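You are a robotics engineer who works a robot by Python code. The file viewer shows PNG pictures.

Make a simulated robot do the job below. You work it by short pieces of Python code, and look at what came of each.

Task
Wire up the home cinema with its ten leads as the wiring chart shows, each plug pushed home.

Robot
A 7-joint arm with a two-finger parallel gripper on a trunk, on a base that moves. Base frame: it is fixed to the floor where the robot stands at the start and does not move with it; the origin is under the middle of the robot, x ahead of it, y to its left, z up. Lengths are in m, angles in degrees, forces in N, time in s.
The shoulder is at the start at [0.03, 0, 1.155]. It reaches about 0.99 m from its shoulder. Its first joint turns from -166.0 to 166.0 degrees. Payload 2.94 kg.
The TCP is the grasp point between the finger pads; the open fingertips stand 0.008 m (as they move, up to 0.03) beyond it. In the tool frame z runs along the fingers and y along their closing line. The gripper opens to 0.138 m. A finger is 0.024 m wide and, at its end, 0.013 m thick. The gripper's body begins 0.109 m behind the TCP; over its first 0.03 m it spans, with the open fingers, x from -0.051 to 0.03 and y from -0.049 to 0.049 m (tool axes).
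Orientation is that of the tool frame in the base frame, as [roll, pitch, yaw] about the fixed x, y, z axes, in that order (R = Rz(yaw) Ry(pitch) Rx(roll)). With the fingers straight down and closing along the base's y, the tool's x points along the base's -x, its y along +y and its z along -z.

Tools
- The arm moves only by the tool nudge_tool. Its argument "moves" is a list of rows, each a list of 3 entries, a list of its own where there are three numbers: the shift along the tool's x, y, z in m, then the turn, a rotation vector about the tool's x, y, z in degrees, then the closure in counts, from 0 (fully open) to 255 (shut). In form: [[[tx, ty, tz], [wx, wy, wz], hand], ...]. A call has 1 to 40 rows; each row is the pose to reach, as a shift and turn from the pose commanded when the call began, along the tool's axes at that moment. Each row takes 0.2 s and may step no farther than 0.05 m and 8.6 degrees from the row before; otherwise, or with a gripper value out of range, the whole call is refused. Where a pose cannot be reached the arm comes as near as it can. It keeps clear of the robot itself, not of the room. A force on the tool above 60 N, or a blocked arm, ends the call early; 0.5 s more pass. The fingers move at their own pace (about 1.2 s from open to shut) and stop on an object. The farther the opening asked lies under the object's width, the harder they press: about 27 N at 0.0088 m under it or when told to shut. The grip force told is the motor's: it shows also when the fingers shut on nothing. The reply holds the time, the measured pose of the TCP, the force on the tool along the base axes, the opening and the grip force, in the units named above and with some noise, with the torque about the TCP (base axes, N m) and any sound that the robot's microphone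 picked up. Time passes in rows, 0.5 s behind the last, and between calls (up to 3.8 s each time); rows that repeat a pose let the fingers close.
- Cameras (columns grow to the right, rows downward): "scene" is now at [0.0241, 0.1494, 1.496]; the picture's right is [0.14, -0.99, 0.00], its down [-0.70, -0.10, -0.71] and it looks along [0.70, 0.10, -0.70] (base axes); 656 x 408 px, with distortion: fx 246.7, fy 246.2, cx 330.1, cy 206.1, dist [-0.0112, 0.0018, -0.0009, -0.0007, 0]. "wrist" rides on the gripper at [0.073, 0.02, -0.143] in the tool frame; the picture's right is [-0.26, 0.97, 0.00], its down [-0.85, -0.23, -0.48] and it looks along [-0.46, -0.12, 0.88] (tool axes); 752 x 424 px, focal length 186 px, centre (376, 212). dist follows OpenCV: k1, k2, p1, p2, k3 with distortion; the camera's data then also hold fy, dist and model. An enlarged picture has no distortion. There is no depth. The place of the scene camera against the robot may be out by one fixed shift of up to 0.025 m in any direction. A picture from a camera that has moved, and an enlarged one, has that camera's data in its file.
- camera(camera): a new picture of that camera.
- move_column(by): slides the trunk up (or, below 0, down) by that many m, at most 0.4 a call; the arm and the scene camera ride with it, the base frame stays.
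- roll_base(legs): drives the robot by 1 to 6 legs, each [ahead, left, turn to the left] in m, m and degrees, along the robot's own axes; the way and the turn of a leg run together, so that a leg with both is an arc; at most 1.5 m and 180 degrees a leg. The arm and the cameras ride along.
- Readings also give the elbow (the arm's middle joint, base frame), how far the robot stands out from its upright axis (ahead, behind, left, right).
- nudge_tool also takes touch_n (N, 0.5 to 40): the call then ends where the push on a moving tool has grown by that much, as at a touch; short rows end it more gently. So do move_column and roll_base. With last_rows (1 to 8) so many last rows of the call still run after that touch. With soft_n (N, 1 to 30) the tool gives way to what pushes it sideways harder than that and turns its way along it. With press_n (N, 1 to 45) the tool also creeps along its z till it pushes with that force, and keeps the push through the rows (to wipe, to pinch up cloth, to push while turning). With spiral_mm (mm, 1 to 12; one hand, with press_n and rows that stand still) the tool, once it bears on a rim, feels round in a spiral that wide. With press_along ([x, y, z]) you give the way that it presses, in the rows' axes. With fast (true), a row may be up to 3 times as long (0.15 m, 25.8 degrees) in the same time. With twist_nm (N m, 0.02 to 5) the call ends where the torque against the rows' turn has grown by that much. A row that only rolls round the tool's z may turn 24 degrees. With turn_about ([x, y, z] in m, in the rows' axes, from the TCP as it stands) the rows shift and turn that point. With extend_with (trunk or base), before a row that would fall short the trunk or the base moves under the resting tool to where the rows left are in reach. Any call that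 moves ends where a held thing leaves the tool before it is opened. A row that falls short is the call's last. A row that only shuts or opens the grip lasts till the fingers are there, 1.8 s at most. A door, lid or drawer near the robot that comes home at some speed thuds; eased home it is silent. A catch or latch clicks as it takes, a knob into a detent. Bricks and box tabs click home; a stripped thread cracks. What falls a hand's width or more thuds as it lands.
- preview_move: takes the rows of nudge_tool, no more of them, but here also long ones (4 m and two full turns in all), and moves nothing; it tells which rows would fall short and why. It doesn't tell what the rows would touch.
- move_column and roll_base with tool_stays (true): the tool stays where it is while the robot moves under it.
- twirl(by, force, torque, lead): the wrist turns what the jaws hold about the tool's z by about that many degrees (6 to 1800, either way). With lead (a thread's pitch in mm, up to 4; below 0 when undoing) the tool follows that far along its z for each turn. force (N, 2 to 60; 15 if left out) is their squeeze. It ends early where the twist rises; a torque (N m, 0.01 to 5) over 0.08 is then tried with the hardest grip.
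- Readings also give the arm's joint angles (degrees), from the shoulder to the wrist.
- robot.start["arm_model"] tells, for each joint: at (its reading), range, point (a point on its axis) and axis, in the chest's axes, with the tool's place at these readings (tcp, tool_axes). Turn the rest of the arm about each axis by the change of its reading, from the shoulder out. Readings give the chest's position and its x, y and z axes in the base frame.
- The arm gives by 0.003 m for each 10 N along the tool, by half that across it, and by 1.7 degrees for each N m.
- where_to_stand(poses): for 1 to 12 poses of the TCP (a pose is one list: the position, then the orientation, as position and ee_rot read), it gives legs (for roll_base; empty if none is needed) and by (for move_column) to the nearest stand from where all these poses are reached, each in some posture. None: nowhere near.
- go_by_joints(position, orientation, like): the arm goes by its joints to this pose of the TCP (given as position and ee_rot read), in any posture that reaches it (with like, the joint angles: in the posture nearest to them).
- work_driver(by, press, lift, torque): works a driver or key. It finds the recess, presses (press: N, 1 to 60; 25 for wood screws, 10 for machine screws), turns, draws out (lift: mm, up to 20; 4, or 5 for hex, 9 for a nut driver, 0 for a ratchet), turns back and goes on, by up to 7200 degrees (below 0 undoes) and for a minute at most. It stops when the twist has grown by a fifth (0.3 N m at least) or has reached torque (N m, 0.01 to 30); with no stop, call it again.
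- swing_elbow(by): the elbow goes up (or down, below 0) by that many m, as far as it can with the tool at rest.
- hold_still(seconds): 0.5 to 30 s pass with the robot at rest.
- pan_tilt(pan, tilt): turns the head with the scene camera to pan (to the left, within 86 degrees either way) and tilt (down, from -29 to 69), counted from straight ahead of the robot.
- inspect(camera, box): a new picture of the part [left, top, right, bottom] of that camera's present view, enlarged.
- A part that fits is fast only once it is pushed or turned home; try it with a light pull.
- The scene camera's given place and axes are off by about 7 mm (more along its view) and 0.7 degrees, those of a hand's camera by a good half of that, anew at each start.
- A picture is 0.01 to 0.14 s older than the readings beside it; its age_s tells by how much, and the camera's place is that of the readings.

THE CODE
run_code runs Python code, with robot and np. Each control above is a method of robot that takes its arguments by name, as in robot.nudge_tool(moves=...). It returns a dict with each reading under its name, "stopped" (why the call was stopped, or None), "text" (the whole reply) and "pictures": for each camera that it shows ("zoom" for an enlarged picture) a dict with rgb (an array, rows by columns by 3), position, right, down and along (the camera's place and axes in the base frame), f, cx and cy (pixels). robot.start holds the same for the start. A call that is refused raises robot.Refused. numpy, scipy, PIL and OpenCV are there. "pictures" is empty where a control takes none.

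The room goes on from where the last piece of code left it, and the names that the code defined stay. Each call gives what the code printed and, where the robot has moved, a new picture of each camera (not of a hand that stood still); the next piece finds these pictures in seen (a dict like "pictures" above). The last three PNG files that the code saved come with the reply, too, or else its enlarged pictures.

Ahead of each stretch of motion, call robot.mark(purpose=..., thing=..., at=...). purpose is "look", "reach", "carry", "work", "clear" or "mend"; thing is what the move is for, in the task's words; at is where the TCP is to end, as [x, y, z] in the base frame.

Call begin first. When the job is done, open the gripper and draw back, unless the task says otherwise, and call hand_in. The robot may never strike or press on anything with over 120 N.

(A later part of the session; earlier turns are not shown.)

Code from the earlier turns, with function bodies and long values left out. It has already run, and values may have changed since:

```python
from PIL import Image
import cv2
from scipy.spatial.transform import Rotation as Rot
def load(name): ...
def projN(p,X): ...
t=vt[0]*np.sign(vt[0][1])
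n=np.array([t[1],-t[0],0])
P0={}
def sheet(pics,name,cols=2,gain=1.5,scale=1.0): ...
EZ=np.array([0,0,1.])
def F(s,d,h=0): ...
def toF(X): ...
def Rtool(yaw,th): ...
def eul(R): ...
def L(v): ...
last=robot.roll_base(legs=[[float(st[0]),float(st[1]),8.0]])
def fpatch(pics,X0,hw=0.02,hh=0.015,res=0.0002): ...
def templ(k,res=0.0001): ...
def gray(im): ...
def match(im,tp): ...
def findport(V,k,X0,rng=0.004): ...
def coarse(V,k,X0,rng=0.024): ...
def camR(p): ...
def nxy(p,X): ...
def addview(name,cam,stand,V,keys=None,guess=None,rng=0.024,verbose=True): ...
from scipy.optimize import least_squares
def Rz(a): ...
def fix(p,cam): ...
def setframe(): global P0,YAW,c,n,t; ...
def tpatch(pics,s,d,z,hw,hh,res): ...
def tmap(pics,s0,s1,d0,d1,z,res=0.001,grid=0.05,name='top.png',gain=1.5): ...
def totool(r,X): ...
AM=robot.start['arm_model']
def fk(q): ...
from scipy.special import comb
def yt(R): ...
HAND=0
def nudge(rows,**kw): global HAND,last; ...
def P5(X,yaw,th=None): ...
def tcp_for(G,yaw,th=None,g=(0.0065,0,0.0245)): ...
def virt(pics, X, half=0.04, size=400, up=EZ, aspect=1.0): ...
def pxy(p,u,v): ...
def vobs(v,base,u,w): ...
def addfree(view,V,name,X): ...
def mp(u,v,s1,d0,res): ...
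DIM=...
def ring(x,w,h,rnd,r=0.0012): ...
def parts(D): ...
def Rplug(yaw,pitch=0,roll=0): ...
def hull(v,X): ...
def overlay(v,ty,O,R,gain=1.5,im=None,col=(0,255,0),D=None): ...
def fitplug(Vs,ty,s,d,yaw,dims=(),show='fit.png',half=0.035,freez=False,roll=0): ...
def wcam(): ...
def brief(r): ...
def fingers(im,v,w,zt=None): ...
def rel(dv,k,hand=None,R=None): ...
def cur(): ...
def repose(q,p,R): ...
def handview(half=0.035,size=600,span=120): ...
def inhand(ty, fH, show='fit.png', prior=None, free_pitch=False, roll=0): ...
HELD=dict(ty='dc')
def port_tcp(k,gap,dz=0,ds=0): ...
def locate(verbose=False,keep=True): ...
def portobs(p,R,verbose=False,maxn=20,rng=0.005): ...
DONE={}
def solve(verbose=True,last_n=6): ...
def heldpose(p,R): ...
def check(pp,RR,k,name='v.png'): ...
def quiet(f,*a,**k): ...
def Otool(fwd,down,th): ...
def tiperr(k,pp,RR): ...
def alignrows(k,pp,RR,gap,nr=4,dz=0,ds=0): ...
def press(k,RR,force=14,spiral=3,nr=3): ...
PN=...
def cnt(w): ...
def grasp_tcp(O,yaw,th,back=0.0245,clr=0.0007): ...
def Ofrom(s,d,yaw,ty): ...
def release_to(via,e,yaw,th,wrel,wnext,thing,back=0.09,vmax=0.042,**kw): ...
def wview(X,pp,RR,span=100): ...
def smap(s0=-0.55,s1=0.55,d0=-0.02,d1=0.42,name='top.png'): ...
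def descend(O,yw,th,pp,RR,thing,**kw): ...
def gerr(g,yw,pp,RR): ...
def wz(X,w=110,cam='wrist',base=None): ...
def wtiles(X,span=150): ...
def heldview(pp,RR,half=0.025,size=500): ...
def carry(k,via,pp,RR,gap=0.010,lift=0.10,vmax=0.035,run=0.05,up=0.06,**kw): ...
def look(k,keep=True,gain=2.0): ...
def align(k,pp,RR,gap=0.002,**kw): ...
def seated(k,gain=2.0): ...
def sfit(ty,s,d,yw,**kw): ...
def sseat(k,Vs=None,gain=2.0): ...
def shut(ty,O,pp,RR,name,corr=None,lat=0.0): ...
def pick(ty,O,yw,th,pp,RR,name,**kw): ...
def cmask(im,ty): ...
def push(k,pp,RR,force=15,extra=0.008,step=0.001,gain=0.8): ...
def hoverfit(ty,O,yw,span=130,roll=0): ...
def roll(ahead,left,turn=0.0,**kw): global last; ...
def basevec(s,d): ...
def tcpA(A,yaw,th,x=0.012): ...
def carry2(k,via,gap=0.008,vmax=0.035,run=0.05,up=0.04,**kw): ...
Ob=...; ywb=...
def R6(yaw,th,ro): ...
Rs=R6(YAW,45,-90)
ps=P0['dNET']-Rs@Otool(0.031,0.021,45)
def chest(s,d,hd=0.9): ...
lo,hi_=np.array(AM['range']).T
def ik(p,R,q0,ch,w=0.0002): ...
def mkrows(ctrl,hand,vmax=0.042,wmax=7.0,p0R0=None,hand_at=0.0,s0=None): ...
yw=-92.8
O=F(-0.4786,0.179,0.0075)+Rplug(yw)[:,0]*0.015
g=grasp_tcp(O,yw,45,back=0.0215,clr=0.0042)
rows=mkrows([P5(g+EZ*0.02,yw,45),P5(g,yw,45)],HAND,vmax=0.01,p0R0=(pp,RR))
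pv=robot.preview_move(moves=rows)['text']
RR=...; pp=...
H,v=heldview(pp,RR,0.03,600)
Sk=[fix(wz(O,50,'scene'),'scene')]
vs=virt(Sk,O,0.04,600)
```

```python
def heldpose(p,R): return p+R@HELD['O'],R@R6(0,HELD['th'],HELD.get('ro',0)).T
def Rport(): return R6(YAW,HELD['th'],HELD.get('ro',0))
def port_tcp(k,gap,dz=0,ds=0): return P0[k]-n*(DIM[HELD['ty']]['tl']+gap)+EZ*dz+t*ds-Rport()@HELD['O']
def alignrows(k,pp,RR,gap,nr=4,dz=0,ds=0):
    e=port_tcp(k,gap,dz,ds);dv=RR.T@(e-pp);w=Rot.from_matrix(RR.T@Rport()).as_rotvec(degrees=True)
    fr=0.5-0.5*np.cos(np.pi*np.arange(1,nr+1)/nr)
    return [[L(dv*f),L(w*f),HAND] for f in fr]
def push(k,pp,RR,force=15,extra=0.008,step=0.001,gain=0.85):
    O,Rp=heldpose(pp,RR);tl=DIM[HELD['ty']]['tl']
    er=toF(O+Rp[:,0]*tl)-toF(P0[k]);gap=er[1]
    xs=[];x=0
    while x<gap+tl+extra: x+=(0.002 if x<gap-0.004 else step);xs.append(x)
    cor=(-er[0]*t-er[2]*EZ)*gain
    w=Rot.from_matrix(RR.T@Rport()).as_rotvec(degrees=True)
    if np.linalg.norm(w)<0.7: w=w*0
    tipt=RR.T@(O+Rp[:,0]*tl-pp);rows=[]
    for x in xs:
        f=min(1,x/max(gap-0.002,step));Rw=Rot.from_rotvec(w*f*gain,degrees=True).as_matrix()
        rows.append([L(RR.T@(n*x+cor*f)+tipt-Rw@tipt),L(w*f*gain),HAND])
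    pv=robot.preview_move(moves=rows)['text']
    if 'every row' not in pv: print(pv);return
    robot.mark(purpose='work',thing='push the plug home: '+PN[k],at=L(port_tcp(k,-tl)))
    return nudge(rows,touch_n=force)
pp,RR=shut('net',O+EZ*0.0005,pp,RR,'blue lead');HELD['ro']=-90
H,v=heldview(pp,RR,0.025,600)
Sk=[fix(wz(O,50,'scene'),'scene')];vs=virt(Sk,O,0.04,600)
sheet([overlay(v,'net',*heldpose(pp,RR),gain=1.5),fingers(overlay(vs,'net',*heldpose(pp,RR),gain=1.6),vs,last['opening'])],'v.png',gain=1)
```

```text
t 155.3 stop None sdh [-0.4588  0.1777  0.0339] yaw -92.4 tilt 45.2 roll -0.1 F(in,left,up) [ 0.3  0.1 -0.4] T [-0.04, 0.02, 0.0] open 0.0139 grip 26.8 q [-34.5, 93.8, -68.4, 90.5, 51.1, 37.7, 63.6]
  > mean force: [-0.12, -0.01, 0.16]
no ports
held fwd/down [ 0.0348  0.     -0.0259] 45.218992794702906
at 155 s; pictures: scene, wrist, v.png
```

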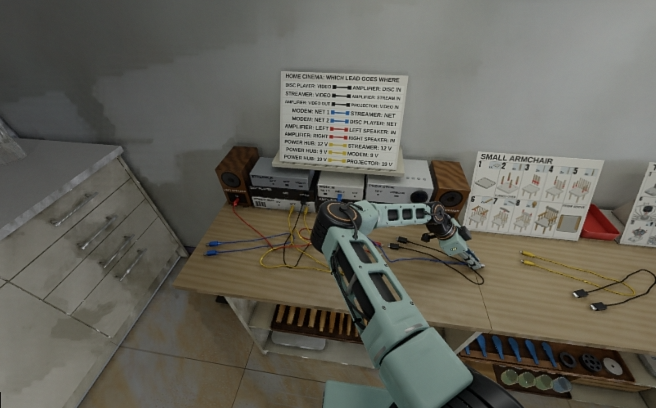

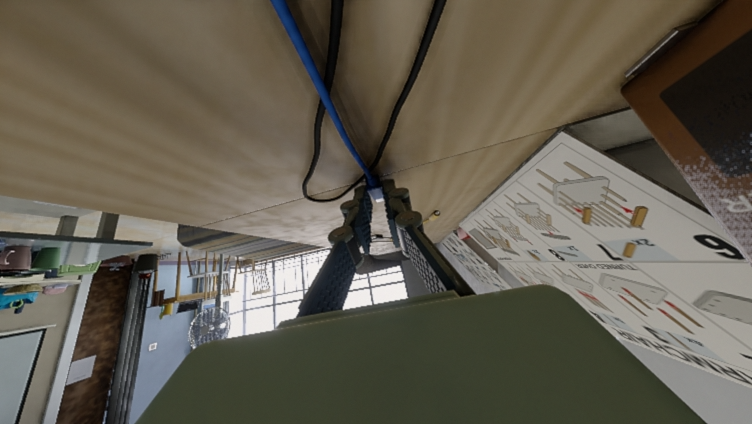

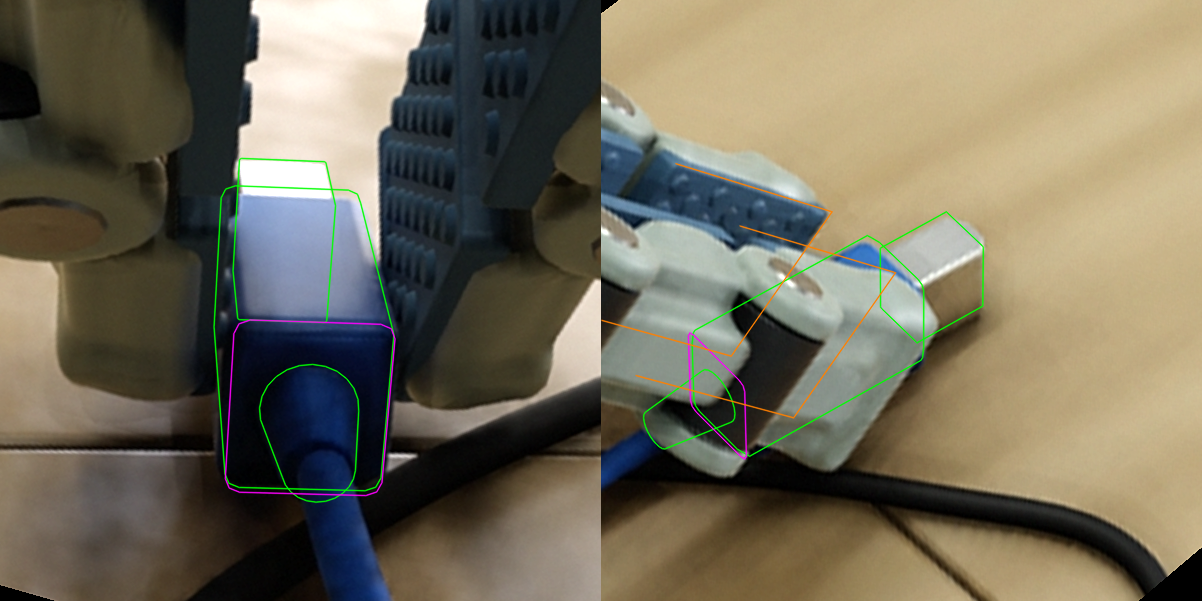

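```python
DIM['net'].update(w=0.0155,h=0.0138)
HELD['O']=Otool(0.0348,0.0264,HELD['th']);th=HELD['th']
dv,ah,lf=basevec(0.19,0.735)
tgt=F(0.25,0.19,0.30)-np.r_[dv,0];y0=yt(RR)[0]-YAW
rows=mkrows([P5(pp+EZ*0.10,y0,th),P5(F(-0.33,0.2,0.27),-55,th),P5(tgt,0,th)],255,vmax=0.04,p0R0=(pp,RR))
pv=robot.preview_move(moves=rows)['text'];print(len(rows),pv,ah,lf)
if 'every row' in pv:
    robot.mark(purpose='carry',thing='blue lead to '+PN['dNET'],at=L(port_tcp('dNET',0.008)))
    nudge(rows);roll(ah,lf)
    last=robot.move_column(by=-0.13);brief(last);print('elbow',toF(last['elbow']))
    pp,RR=cur();e=port_tcp('dNET',0.008)
    rows=mkrows([np.r_[e-n*0.08+EZ*0.07,YAW,th,-90],np.r_[e-n*0.05,YAW,th,-90],np.r_[e,YAW,th,-90]],255)
    print(robot.preview_move(moves=rows)['text'])
T=smap(-0.5,0.55)
```

```text
18 every row is in reach -0.015242733227601906 0.3916799081650417
t 159.5 stop None sdh [-0.143   0.1678  0.3026] yaw -0.3 tilt 45.3 roll 0.2 F(in,left,up) [-0.8  0.1 -0.4] T [0.01, 0.02, -0.04] open 0.0139 grip 26.4 q [-45.7, 10.1, -39.6, 133.0, 8.2, -5.7, 2.1]
t 163.3 stop None sdh [0.2468 0.1897 0.302 ] yaw -0.5 tilt 45.3 roll 0.2 F(in,left,up) [ 1.  -0.5  0.3] T [0.0, -0.03, -0.02] open 0.0139 grip 27.1 q [-45.8, 10.2, -39.7, 133.1, 8.3, -5.7, 2.1]
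base s,d [0.194  0.7367] heading 0.7632164454273092
t 165.6 stop None sdh [0.2474 0.1891 0.1734] yaw -0.5 tilt 45.3 roll 0.3 F(in,left,up) [ 0.3 -0.1  0.1] T [0.03, -0.01, -0.03] open 0.0139 grip 26.8 q [-45.9, 10.1, -39.8, 133.0, 8.4, -5.7, 2.0]
elbow [0.2415 0.6345 0.6114]
every row is in reach
at 166 s; pictures: scene, wrist, top.png
```

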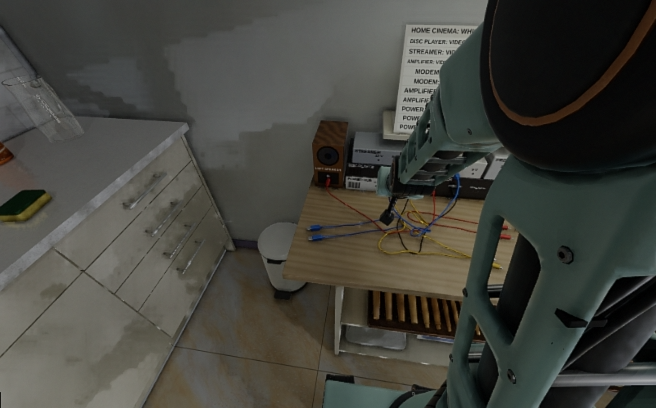

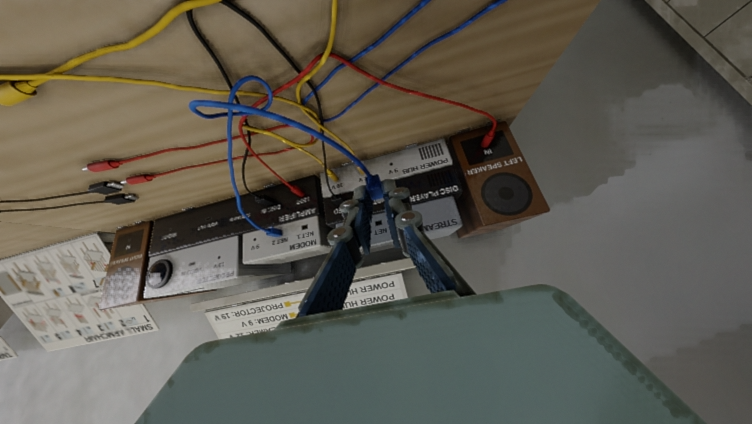

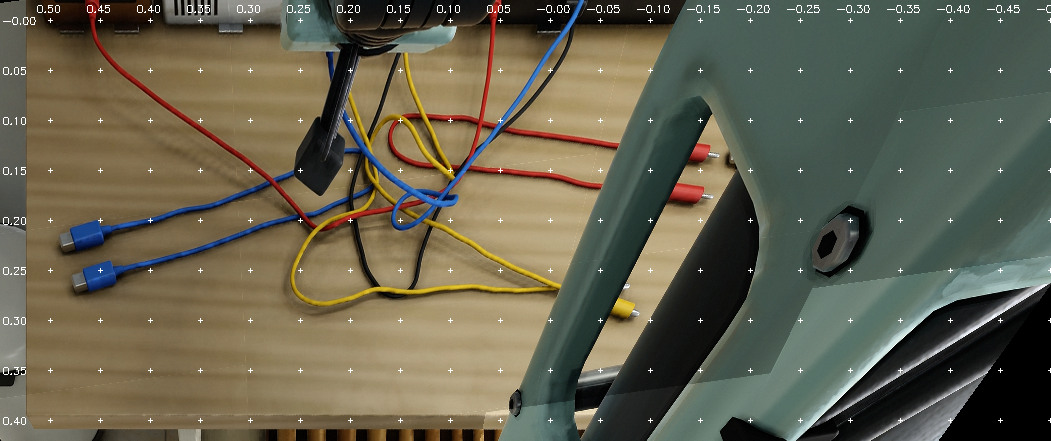

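```python
rows=mkrows([np.r_[e-n*0.11+EZ*0.085,YAW,th,-60],np.r_[e-n*0.06+EZ*0.05,YAW,th,-90]],255,wmax=6)
pv=robot.preview_move(moves=rows)['text'];print(len(rows),pv)
if 'every row' in pv:
    nudge(rows);print('elbow',toF(last['elbow']))
    pp,RR=locate();tiperr('dNET',pp,RR)
    H,v=heldview(pp,RR);sheet([overlay(v,'net',*heldpose(pp,RR),gain=2.),np.clip(v['rgb']*2.,0,255),np.clip(HELD['ref']*2.,0,255)],'v.png',gain=1,cols=3)
    Z=wz(F(0.36,0.2,0.13),200,'scene');sheet([Z],'fit.png',cols=1,scale=1.6)
```

```text
19 every row is in reach
t 169.7 stop None sdh [0.2586 0.1134 0.1294] yaw -31.9 tilt 90.0 roll -89.9 F(in,left,up) [0.3 0.7 0.7] T [0.0, 0.0, -0.02] open 0.0139 grip 26.7 q [-84.6, 106.4, -82.9, 103.5, 11.7, 25.2, 6.7]
elbow [0.5333 0.6515 0.1578]
locate 4 ports, shift sdh [-0.9  1.  -1.3] rot [-0.04  0.01 -0.06] max res 0.10 mm
tip-port sdh mm [-0.5 68.5 47.2] plug yaw/pitch/roll [0.2 0.  0.1]
at 170 s; pictures: scene, wrist, v.png, fit.png
```

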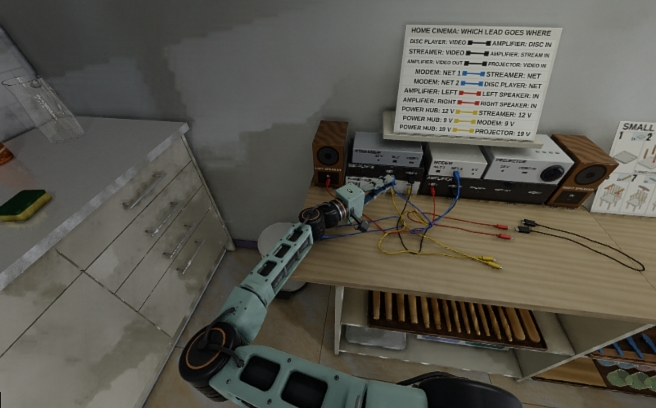

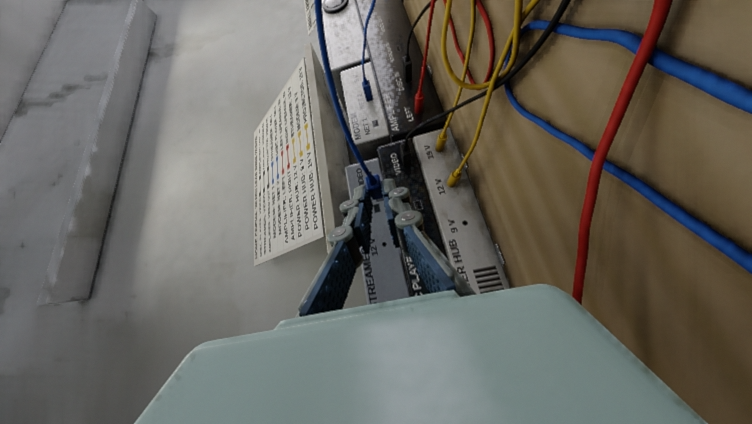

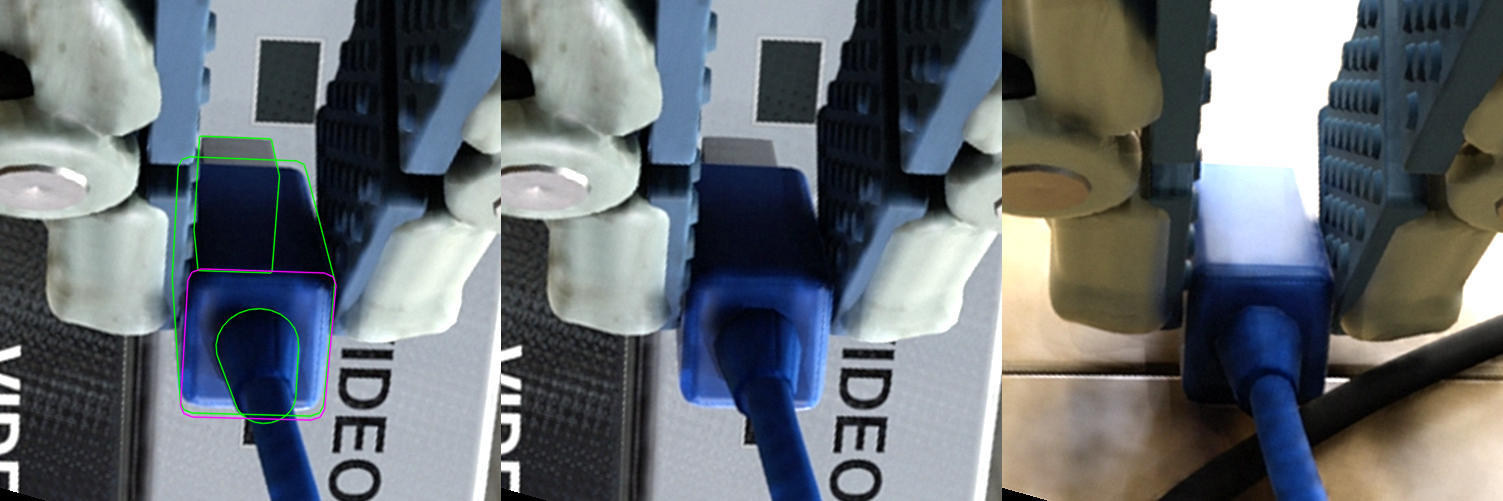

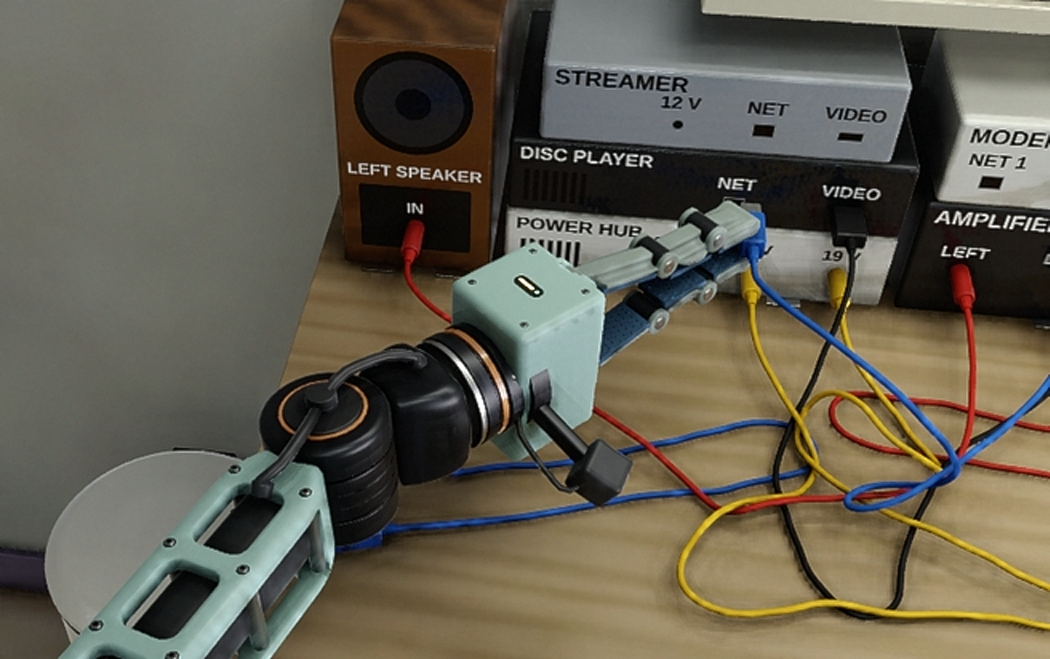

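```python
Wp=pp-RR[:,2]*0.272;print(toF(Wp))
fz=fix(Z,'scene');vv=virt([fz],Wp,0.11,800);im=np.clip(vv['rgb']*2.0,0,255).astype(np.uint8)
a=np.linspace(0,2*np.pi,60)
for dz,col in((0.055,(0,255,0)),(-0.045,(255,255,0)),(-0.06,(255,0,255))):
    u_,v_,_=projN(vv,Wp+np.c_[0.038*np.cos(a),0.038*np.sin(a),a*0+dz]);cv2.polylines(im,[np.round(np.c_[u_,v_]).astype(np.int32)],True,col,1,cv2.LINE_AA)
Image.fromarray(im).save('fit.png')
```

```text
[0.4487 0.3081 0.1282]
at 170 s; pictures: fit.png
```

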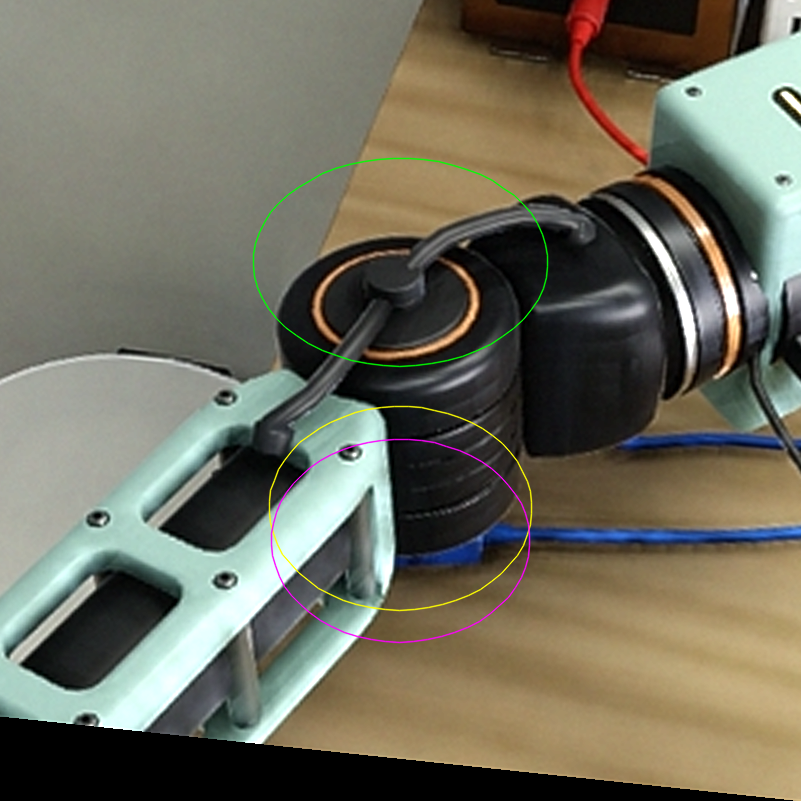

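```python
HELD['O']=Otool(0.0348,0.0262,th)
e=port_tcp('dNET',0.009)
rows=mkrows([np.r_[e-n*0.035+EZ*0.005,YAW,th,-90],np.r_[e-n*0.02,YAW,th,-90],np.r_[e,YAW,th,-90]],255,vmax=0.012,p0R0=(pp,RR),s0=(YAW,th,-90))
pv=robot.preview_move(moves=rows)['text'];print(len(rows),pv)
if 'every row' in pv:
    robot.mark(purpose='carry',thing='blue lead to '+PN['dNET'],at=L(e))
    nudge(rows);print('elbow',toF(last['elbow']));pp,RR=look('dNET')
    def sideview(k,pp,RR):
        X=P0[k]-n*0.02;Sk=[fix(wz(X,50,'scene'),'scene')];vs=virt(Sk,X,0.035,600);ty=HELD['ty']
        im=overlay(vs,ty,*heldpose(pp,RR),gain=2.)
        u_,v_,_=projN(vs,P0[k]+ring(0,DIM[ty]['tw']+0.001,DIM[ty]['th']+0.001,DIM[ty]['rnd'],0.0001)@Rplug(0).T);cv2.polylines(im,[np.round(np.c_[u_,v_]*16).astype(np.int32)],True,(0,255,255),1,cv2.LINE_AA,4)
        sheet([im,np.clip(vs['rgb']*2.,0,255)],'fit.png',gain=1)
    sideview('dNET',pp,RR)
```

```text
10 every row is in reach
t 172.0 stop None sdh [0.2594 0.0554 0.0813] yaw -34.1 tilt 90.0 roll -89.9 F(in,left,up) [ 0.2  0.5 -1.1] T [-0.02, -0.01, 0.02] open 0.0139 grip 27.2 q [-74.4, 109.2, -82.5, 88.3, 5.7, 30.0, 15.5]
elbow [0.5121 0.587  0.1399]
locate 4 ports, shift sdh [-0.6  0.3 -0.7] rot [ 0.04  0.02 -0.07] max res 0.11 mm
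tip-port sdh mm [ 0.7  9.8 -0.3] plug yaw/pitch/roll [0.1 0.  0.1]
at 172 s; pictures: scene, wrist, v.png, fit.png
```

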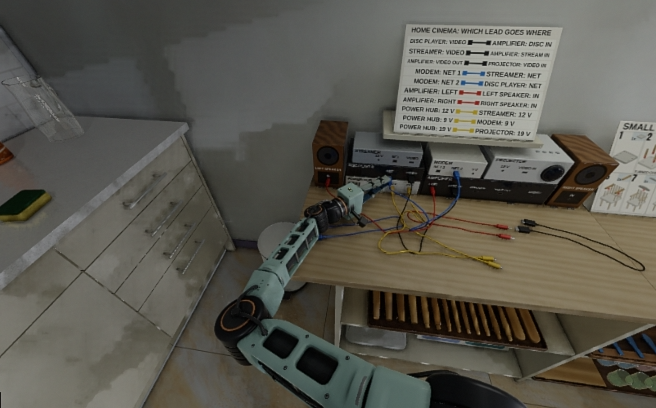

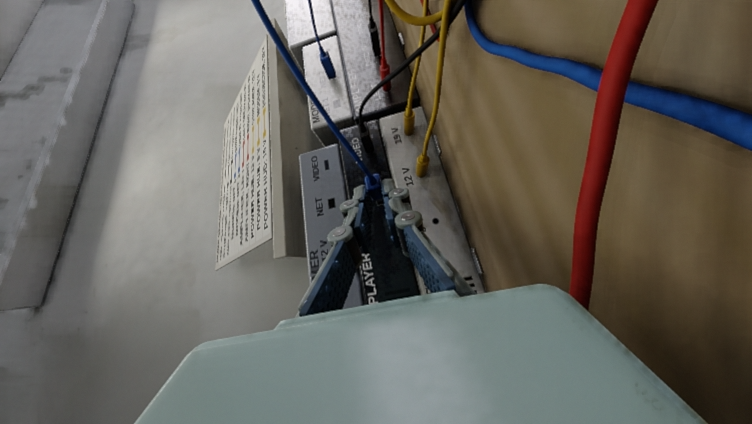

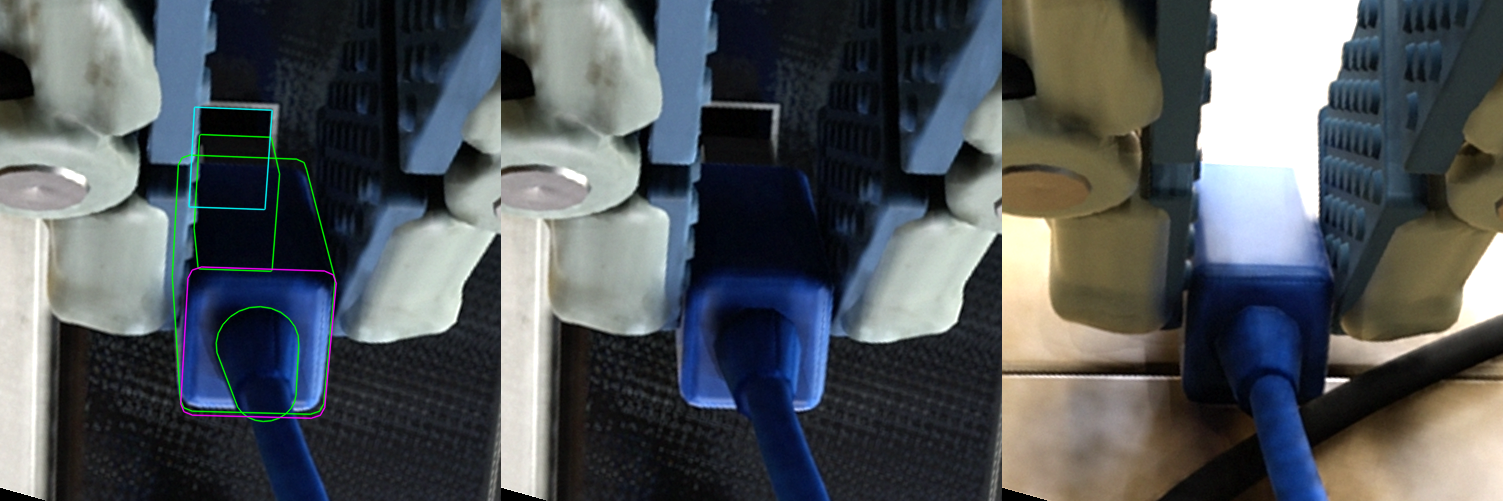

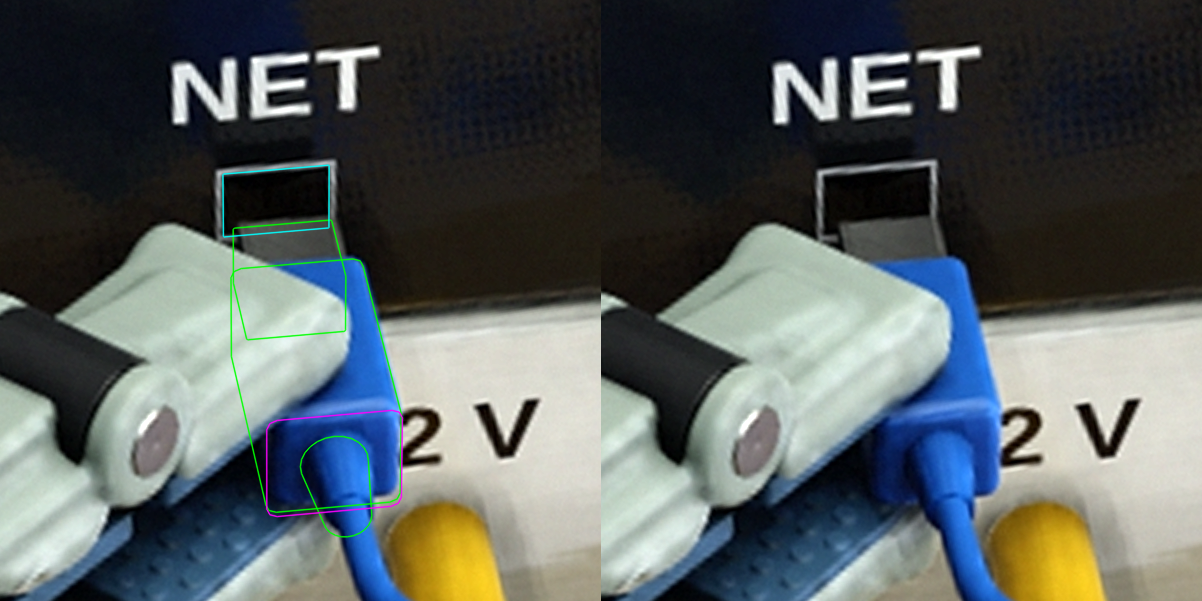

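```python
push('dNET',pp,RR,gain=0.5)
pp,RR=seated('dNET');sheet(sseat('dNET'),'fit.png',gain=1)
```

```text
t 177.2 stop stopped in row 23: the force on the tool changed by as much as was asked; the commanded pose now lies on the row's line, as far along as the tool got sdh [0.2591 0.0341 0.0828] yaw 16.1 tilt 89.8 roll -89.9 F(in,left,up) [-4.2  0.4  0.2] T [-0.01, 0.03, 0.01] open 0.0139 grip 26.5 q [-70.6, 108.8, -83.6, 83.3, 5.1, 31.9, 15.5]
  > heard: snap
  > stopped in row 23: the force on the tool changed by as much as was asked; the commanded pose now lies on the row's line, as far along as the tool got
locate 3 ports, shift sdh [-0.4  0.8 -1.7] rot [ 0.02 -0.   -0.03] max res 0.06 mm
tip-port sdh mm [  0.2 -10.8   0.1] plug yaw/pitch/roll [-0.4 -0.   0.1]
seated plug would be in hand at [ 0.035   0.0001 -0.0265] assumed [ 0.0348  0.     -0.0262]
at 177 s; pictures: scene, wrist, v.png, fit.png
```

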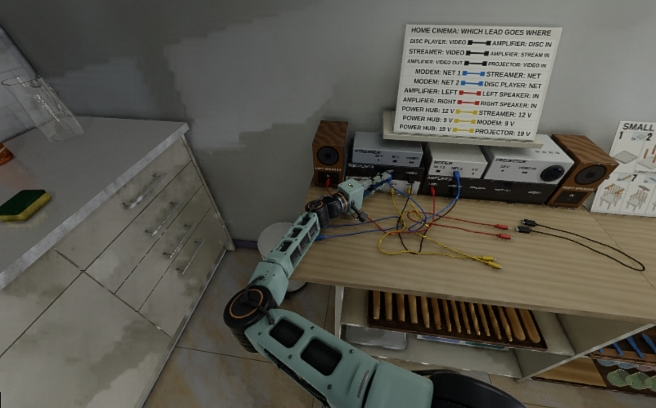

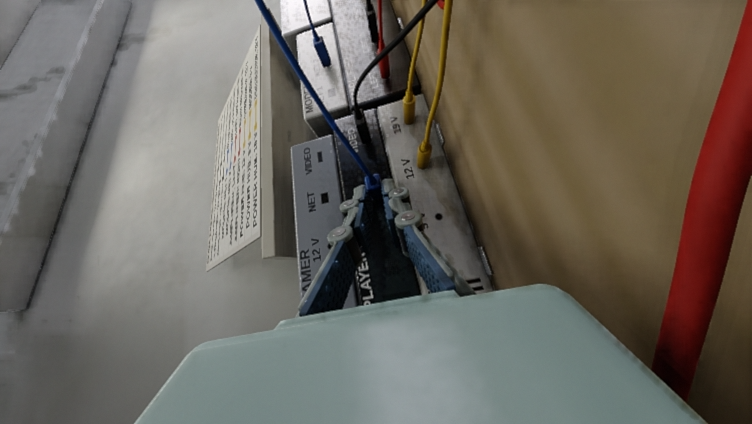

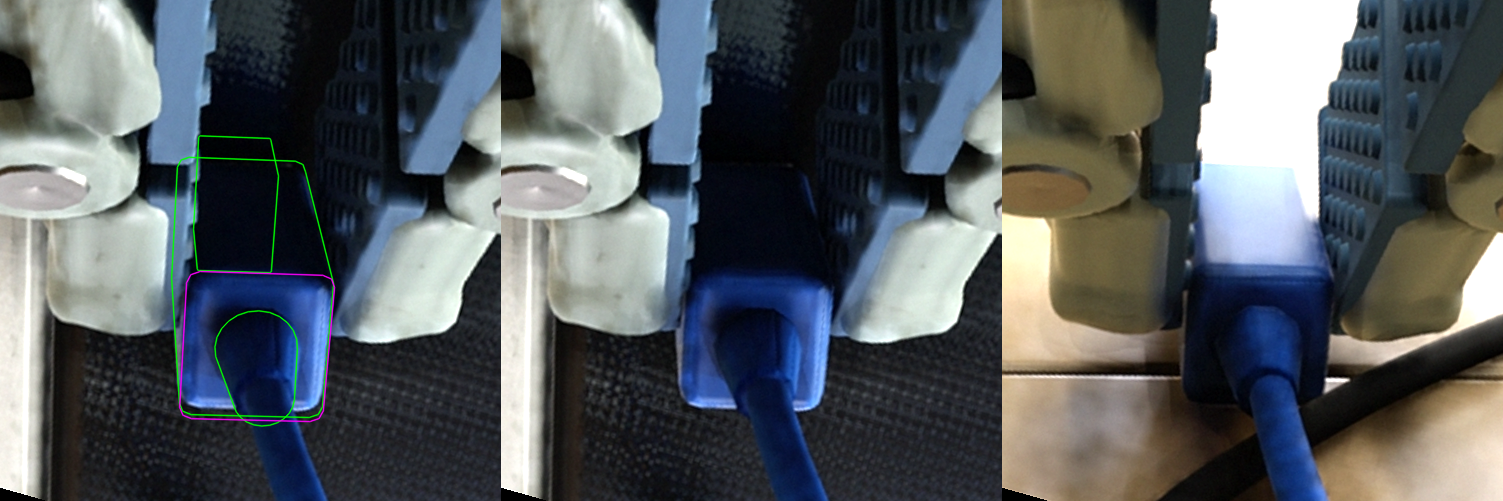

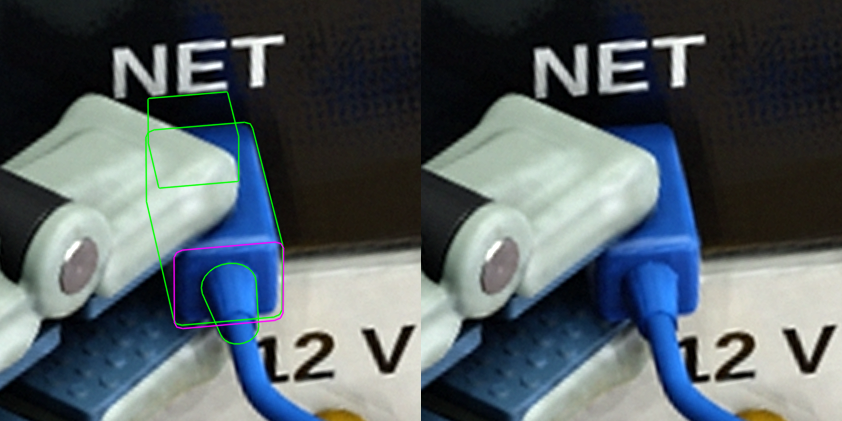

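```python
DONE['dNET']='BR2'
yw=106.3;O=Ofrom(0.4627,0.2163,yw,'net');g=grasp_tcp(O,yw,30);e=g+EZ*0.035
p,R=cur();h1=cnt(0.024);q1=p-R[:,2]*0.035
rows=mkrows([[np.r_[q1,YAW,th,-90]],[np.r_[q1-R[:,2]*0.06+EZ*0.04,YAW,th,-90],np.r_[F(0.33,0.2,0.22),YAW,38,-20],np.r_[F(0.38,0.22,0.22),YAW+50,30,0],P5(e+EZ*0.09,yw,30),P5(e,yw,30)]],cnt(0.026),s0=(YAW,th,-90))
for r_ in rows[:3]: r_[2]=h1
pv=robot.preview_move(moves=rows)['text'];print(len(rows),pv)
if 'every row' in pv:
    robot.mark(purpose='clear',thing='blue lead',at=L(q1));nudge([[[0,0,0],[0,0,0],h1]])
    robot.mark(purpose='reach',thing='second blue lead',at=L(g));nudge(rows);print('elbow',toF(last['elbow']))
    pp,RR,O,yw=hoverfit('net',O,yw)
```

```text
27 every row is in reach
t 178.2 stop None sdh [0.2591 0.0341 0.0828] yaw -11.4 tilt 89.9 roll -89.8 F(in,left,up) [-0.  -0.3 -0.1] T [-0.03, 0.01, -0.02] open 0.0241 grip 0.4 q [-70.7, 108.8, -83.6, 83.4, 5.0, 31.8, 15.5]
  > mean force: [-0.11, 0.31, -0.14]
t 184.1 stop None sdh [0.4479 0.2135 0.0652] yaw 106.7 tilt 29.9 roll 0.2 F(in,left,up) [ 0.1 -1.1 -1.1] T [0.02, -0.01, 0.0] open 0.0256 grip 0.1 q [-6.6, 42.0, 8.1, 90.0, 30.5, 54.4, -112.5]
elbow [0.2324 0.4454 0.5089]
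no ports
net centre [0.4638 0.2177 0.0069] yaw 106.4 {}
at 184 s; pictures: scene, wrist, fit.png
```

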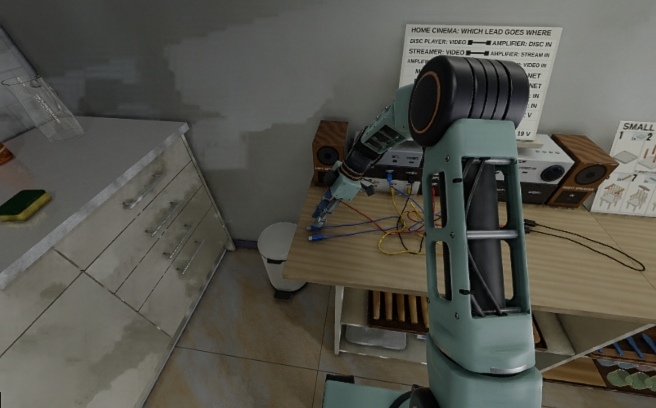

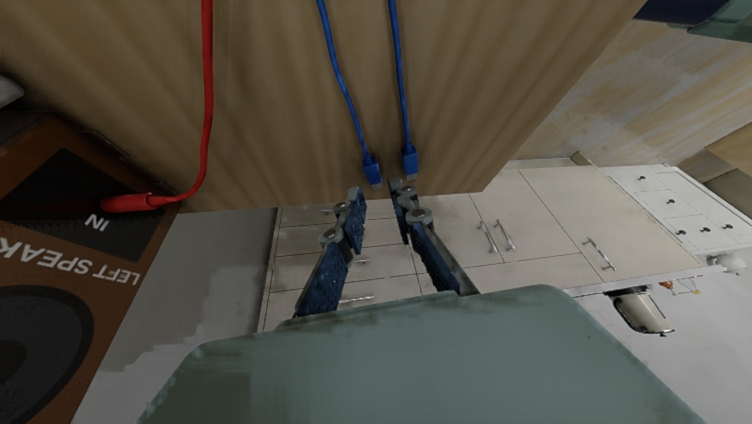

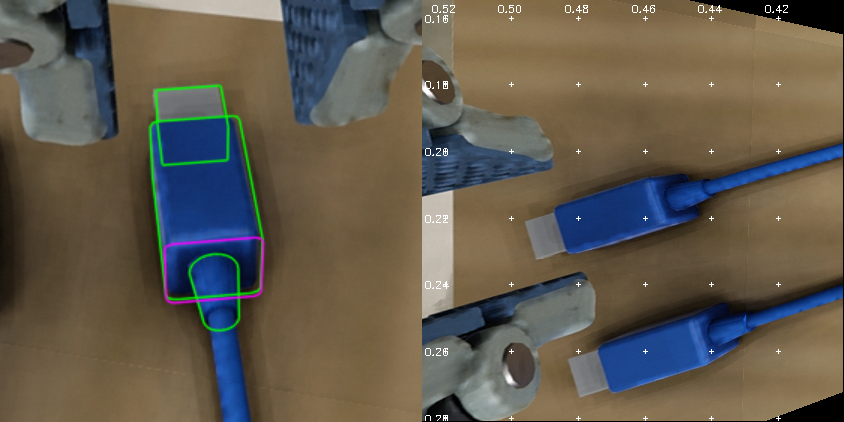

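```python
pp,RR=pick('net',O,yw,30,pp,RR,'second blue lead',clr=0.0012)
```

```text
t 185.3 stop None sdh [0.451  0.2141 0.0331] yaw 106.1 tilt 29.8 roll -0.3 F(in,left,up) [ 0.2 -0.1 -1.2] T [0.0, -0.03, 0.01] open 0.0256 grip 0.0 q [-6.3, 44.9, 8.9, 91.0, 31.3, 50.1, -114.1]
no ports
grasp err (along,left,up) mm [0.3 0.2 0.7] A over table 1.9
t 186.0 stop None sdh [0.4511 0.214  0.033 ] yaw 106.1 tilt 29.8 roll -0.3 F(in,left,up) [-0.1  0.  -0.2] T [0.0, 0.0, 0.01] open 0.0152 grip 26.5 q [-6.3, 44.9, 8.9, 91.1, 31.3, 50.1, -114.2]
  > mean force: [0.21, 0.25, 0.46]
no ports
held fwd/down [ 0.0282  0.     -0.0261] 29.812090785204013
at 186 s; pictures: scene, wrist, v.png
```

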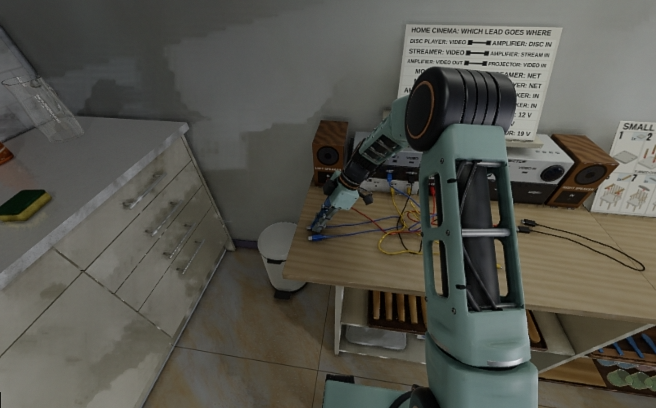

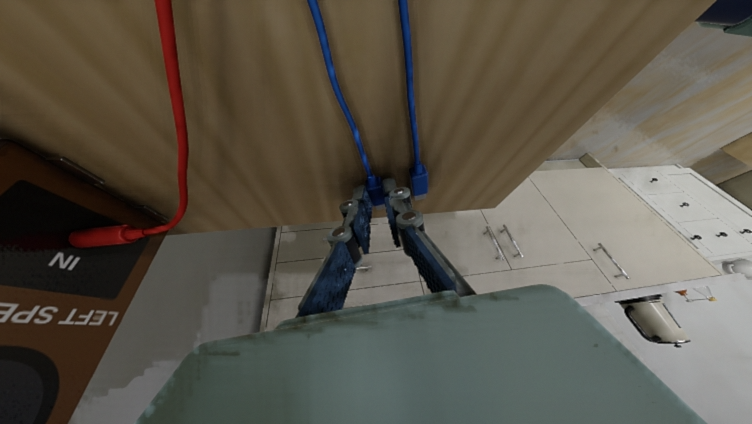

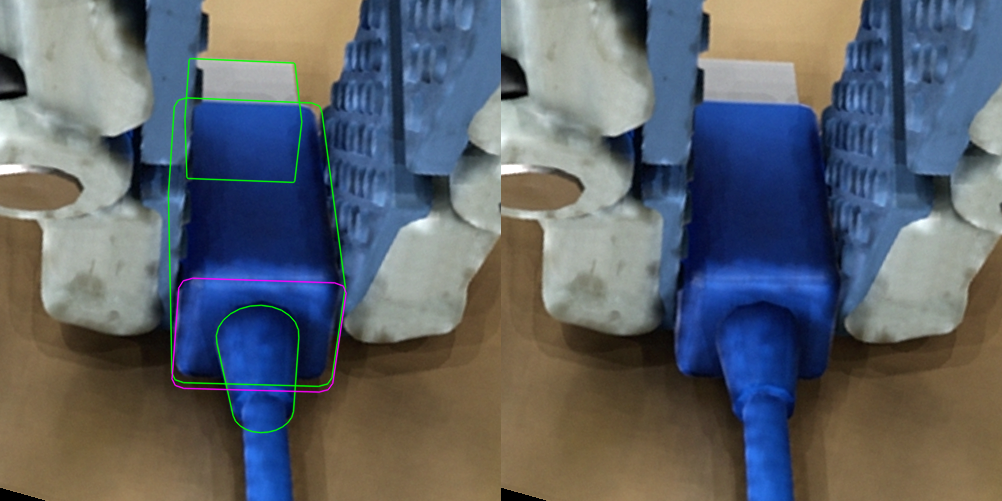

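```python
HELD['O']=Otool(0.0288,0.0263,HELD['th']);th=HELD['th'];y0=yt(RR)[0]-YAW
rows=mkrows([P5(pp+EZ*0.10,y0,th),P5(F(0.36,0.17,0.2),70,th),P5(F(0.24,0.15,0.19),25,th),P5(F(0.15,0.14,0.18),5,th)],255,vmax=0.03)
pv=robot.preview_move(moves=rows)['text'];print(len(rows),pv)
if 'every row' in pv:
    robot.mark(purpose='carry',thing='second blue lead to '+PN['mN1'],at=L(port_tcp('mN1',0.008)));nudge(rows)
T=smap(-0.3,0.55)
sheet([wz(F(0.22,0.13,0.06),170,'scene')],'fit.png',cols=1,scale=1.6)
```

```text
19 every row is in reach
t 190.2 stop None sdh [0.15   0.1383 0.1792] yaw 5.1 tilt 29.9 roll 0.1 F(in,left,up) [-0.2  0.4 -0.4] T [0.0, -0.02, 0.02] open 0.0152 grip 26.7 q [-10.7, 18.1, -22.3, 109.7, 30.3, 27.1, -37.0]
at 190 s; pictures: scene, wrist, top.png, fit.png
```

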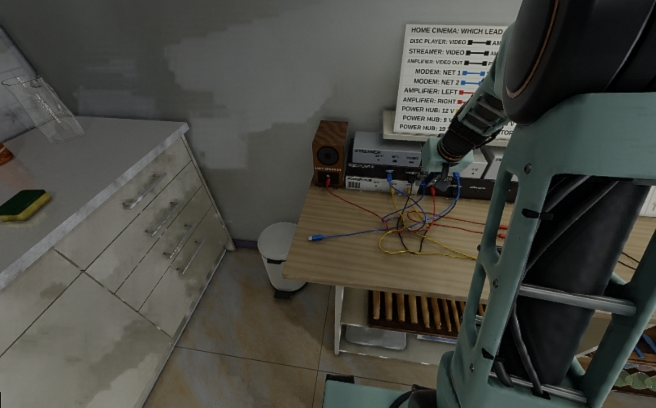

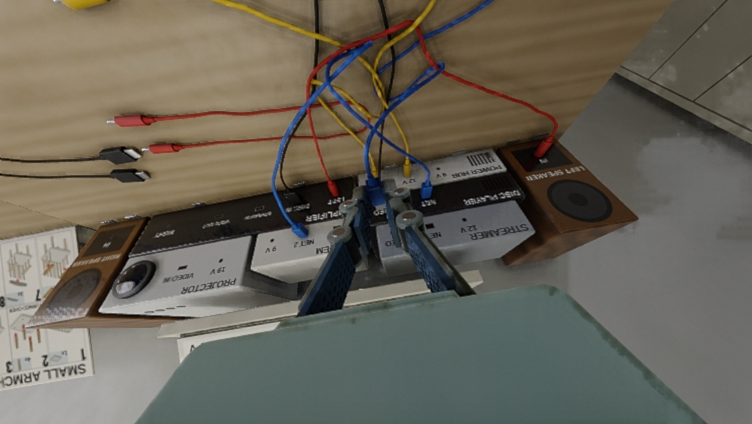

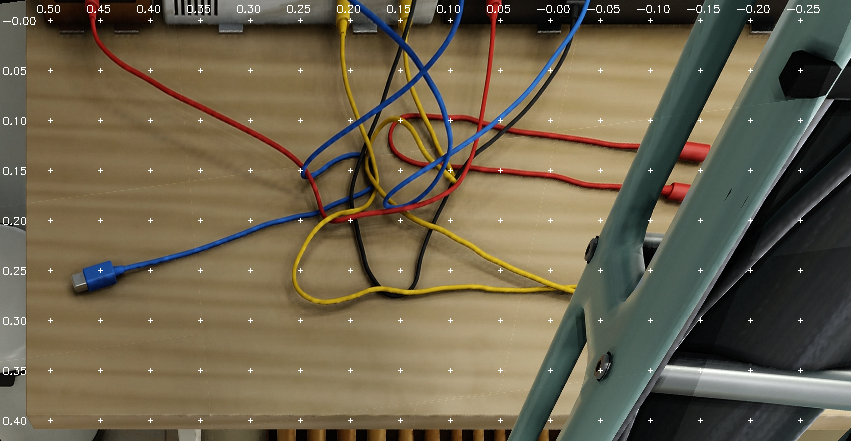

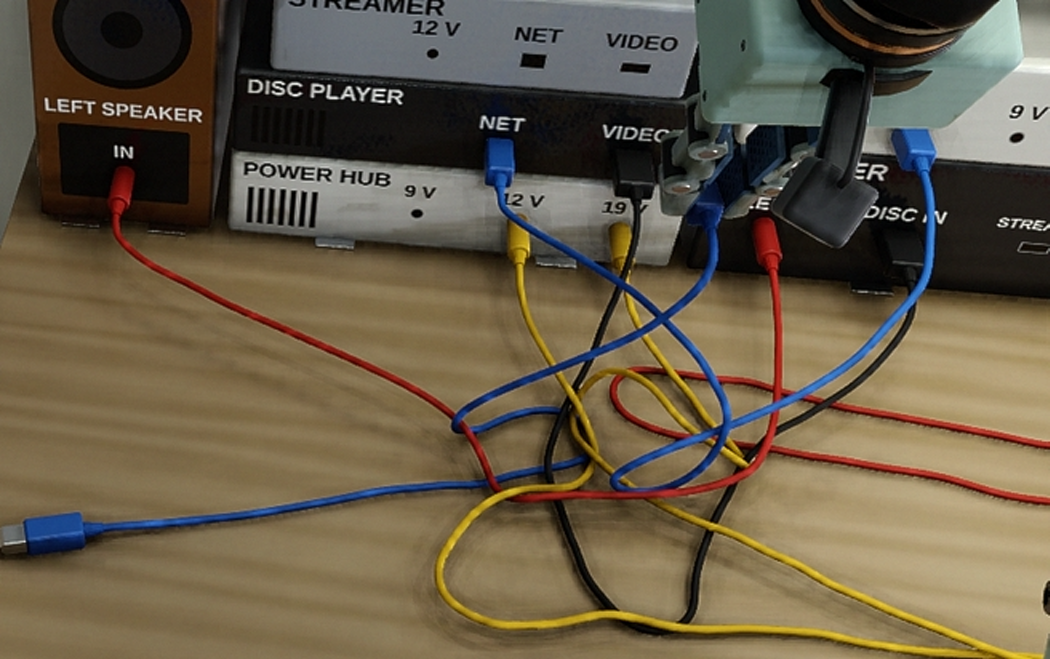

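```python
pp,RR=carry2('mN1',[],vmax=0.02,run=0.03,up=0.02)
```

```text
10 every row is in reach
t 192.5 stop None sdh [0.071  0.0486 0.139 ] yaw -0.0 tilt 29.8 roll 0.1 F(in,left,up) [-0.1  1.   0.1] T [0.01, -0.03, -0.04] open 0.0152 grip 27.0 q [0.0, 35.3, -19.9, 89.9, 35.7, 31.3, -39.4]
locate 10 ports, shift sdh [-0.6  0.6 -0.1] rot [-0.02  0.03 -0.05] max res 0.08 mm
tip-port sdh mm [-1.6  9.5 -1.2] plug yaw/pitch/roll [-0.1 -0.1  0.1]
at 192 s; pictures: scene, wrist, v.png
```

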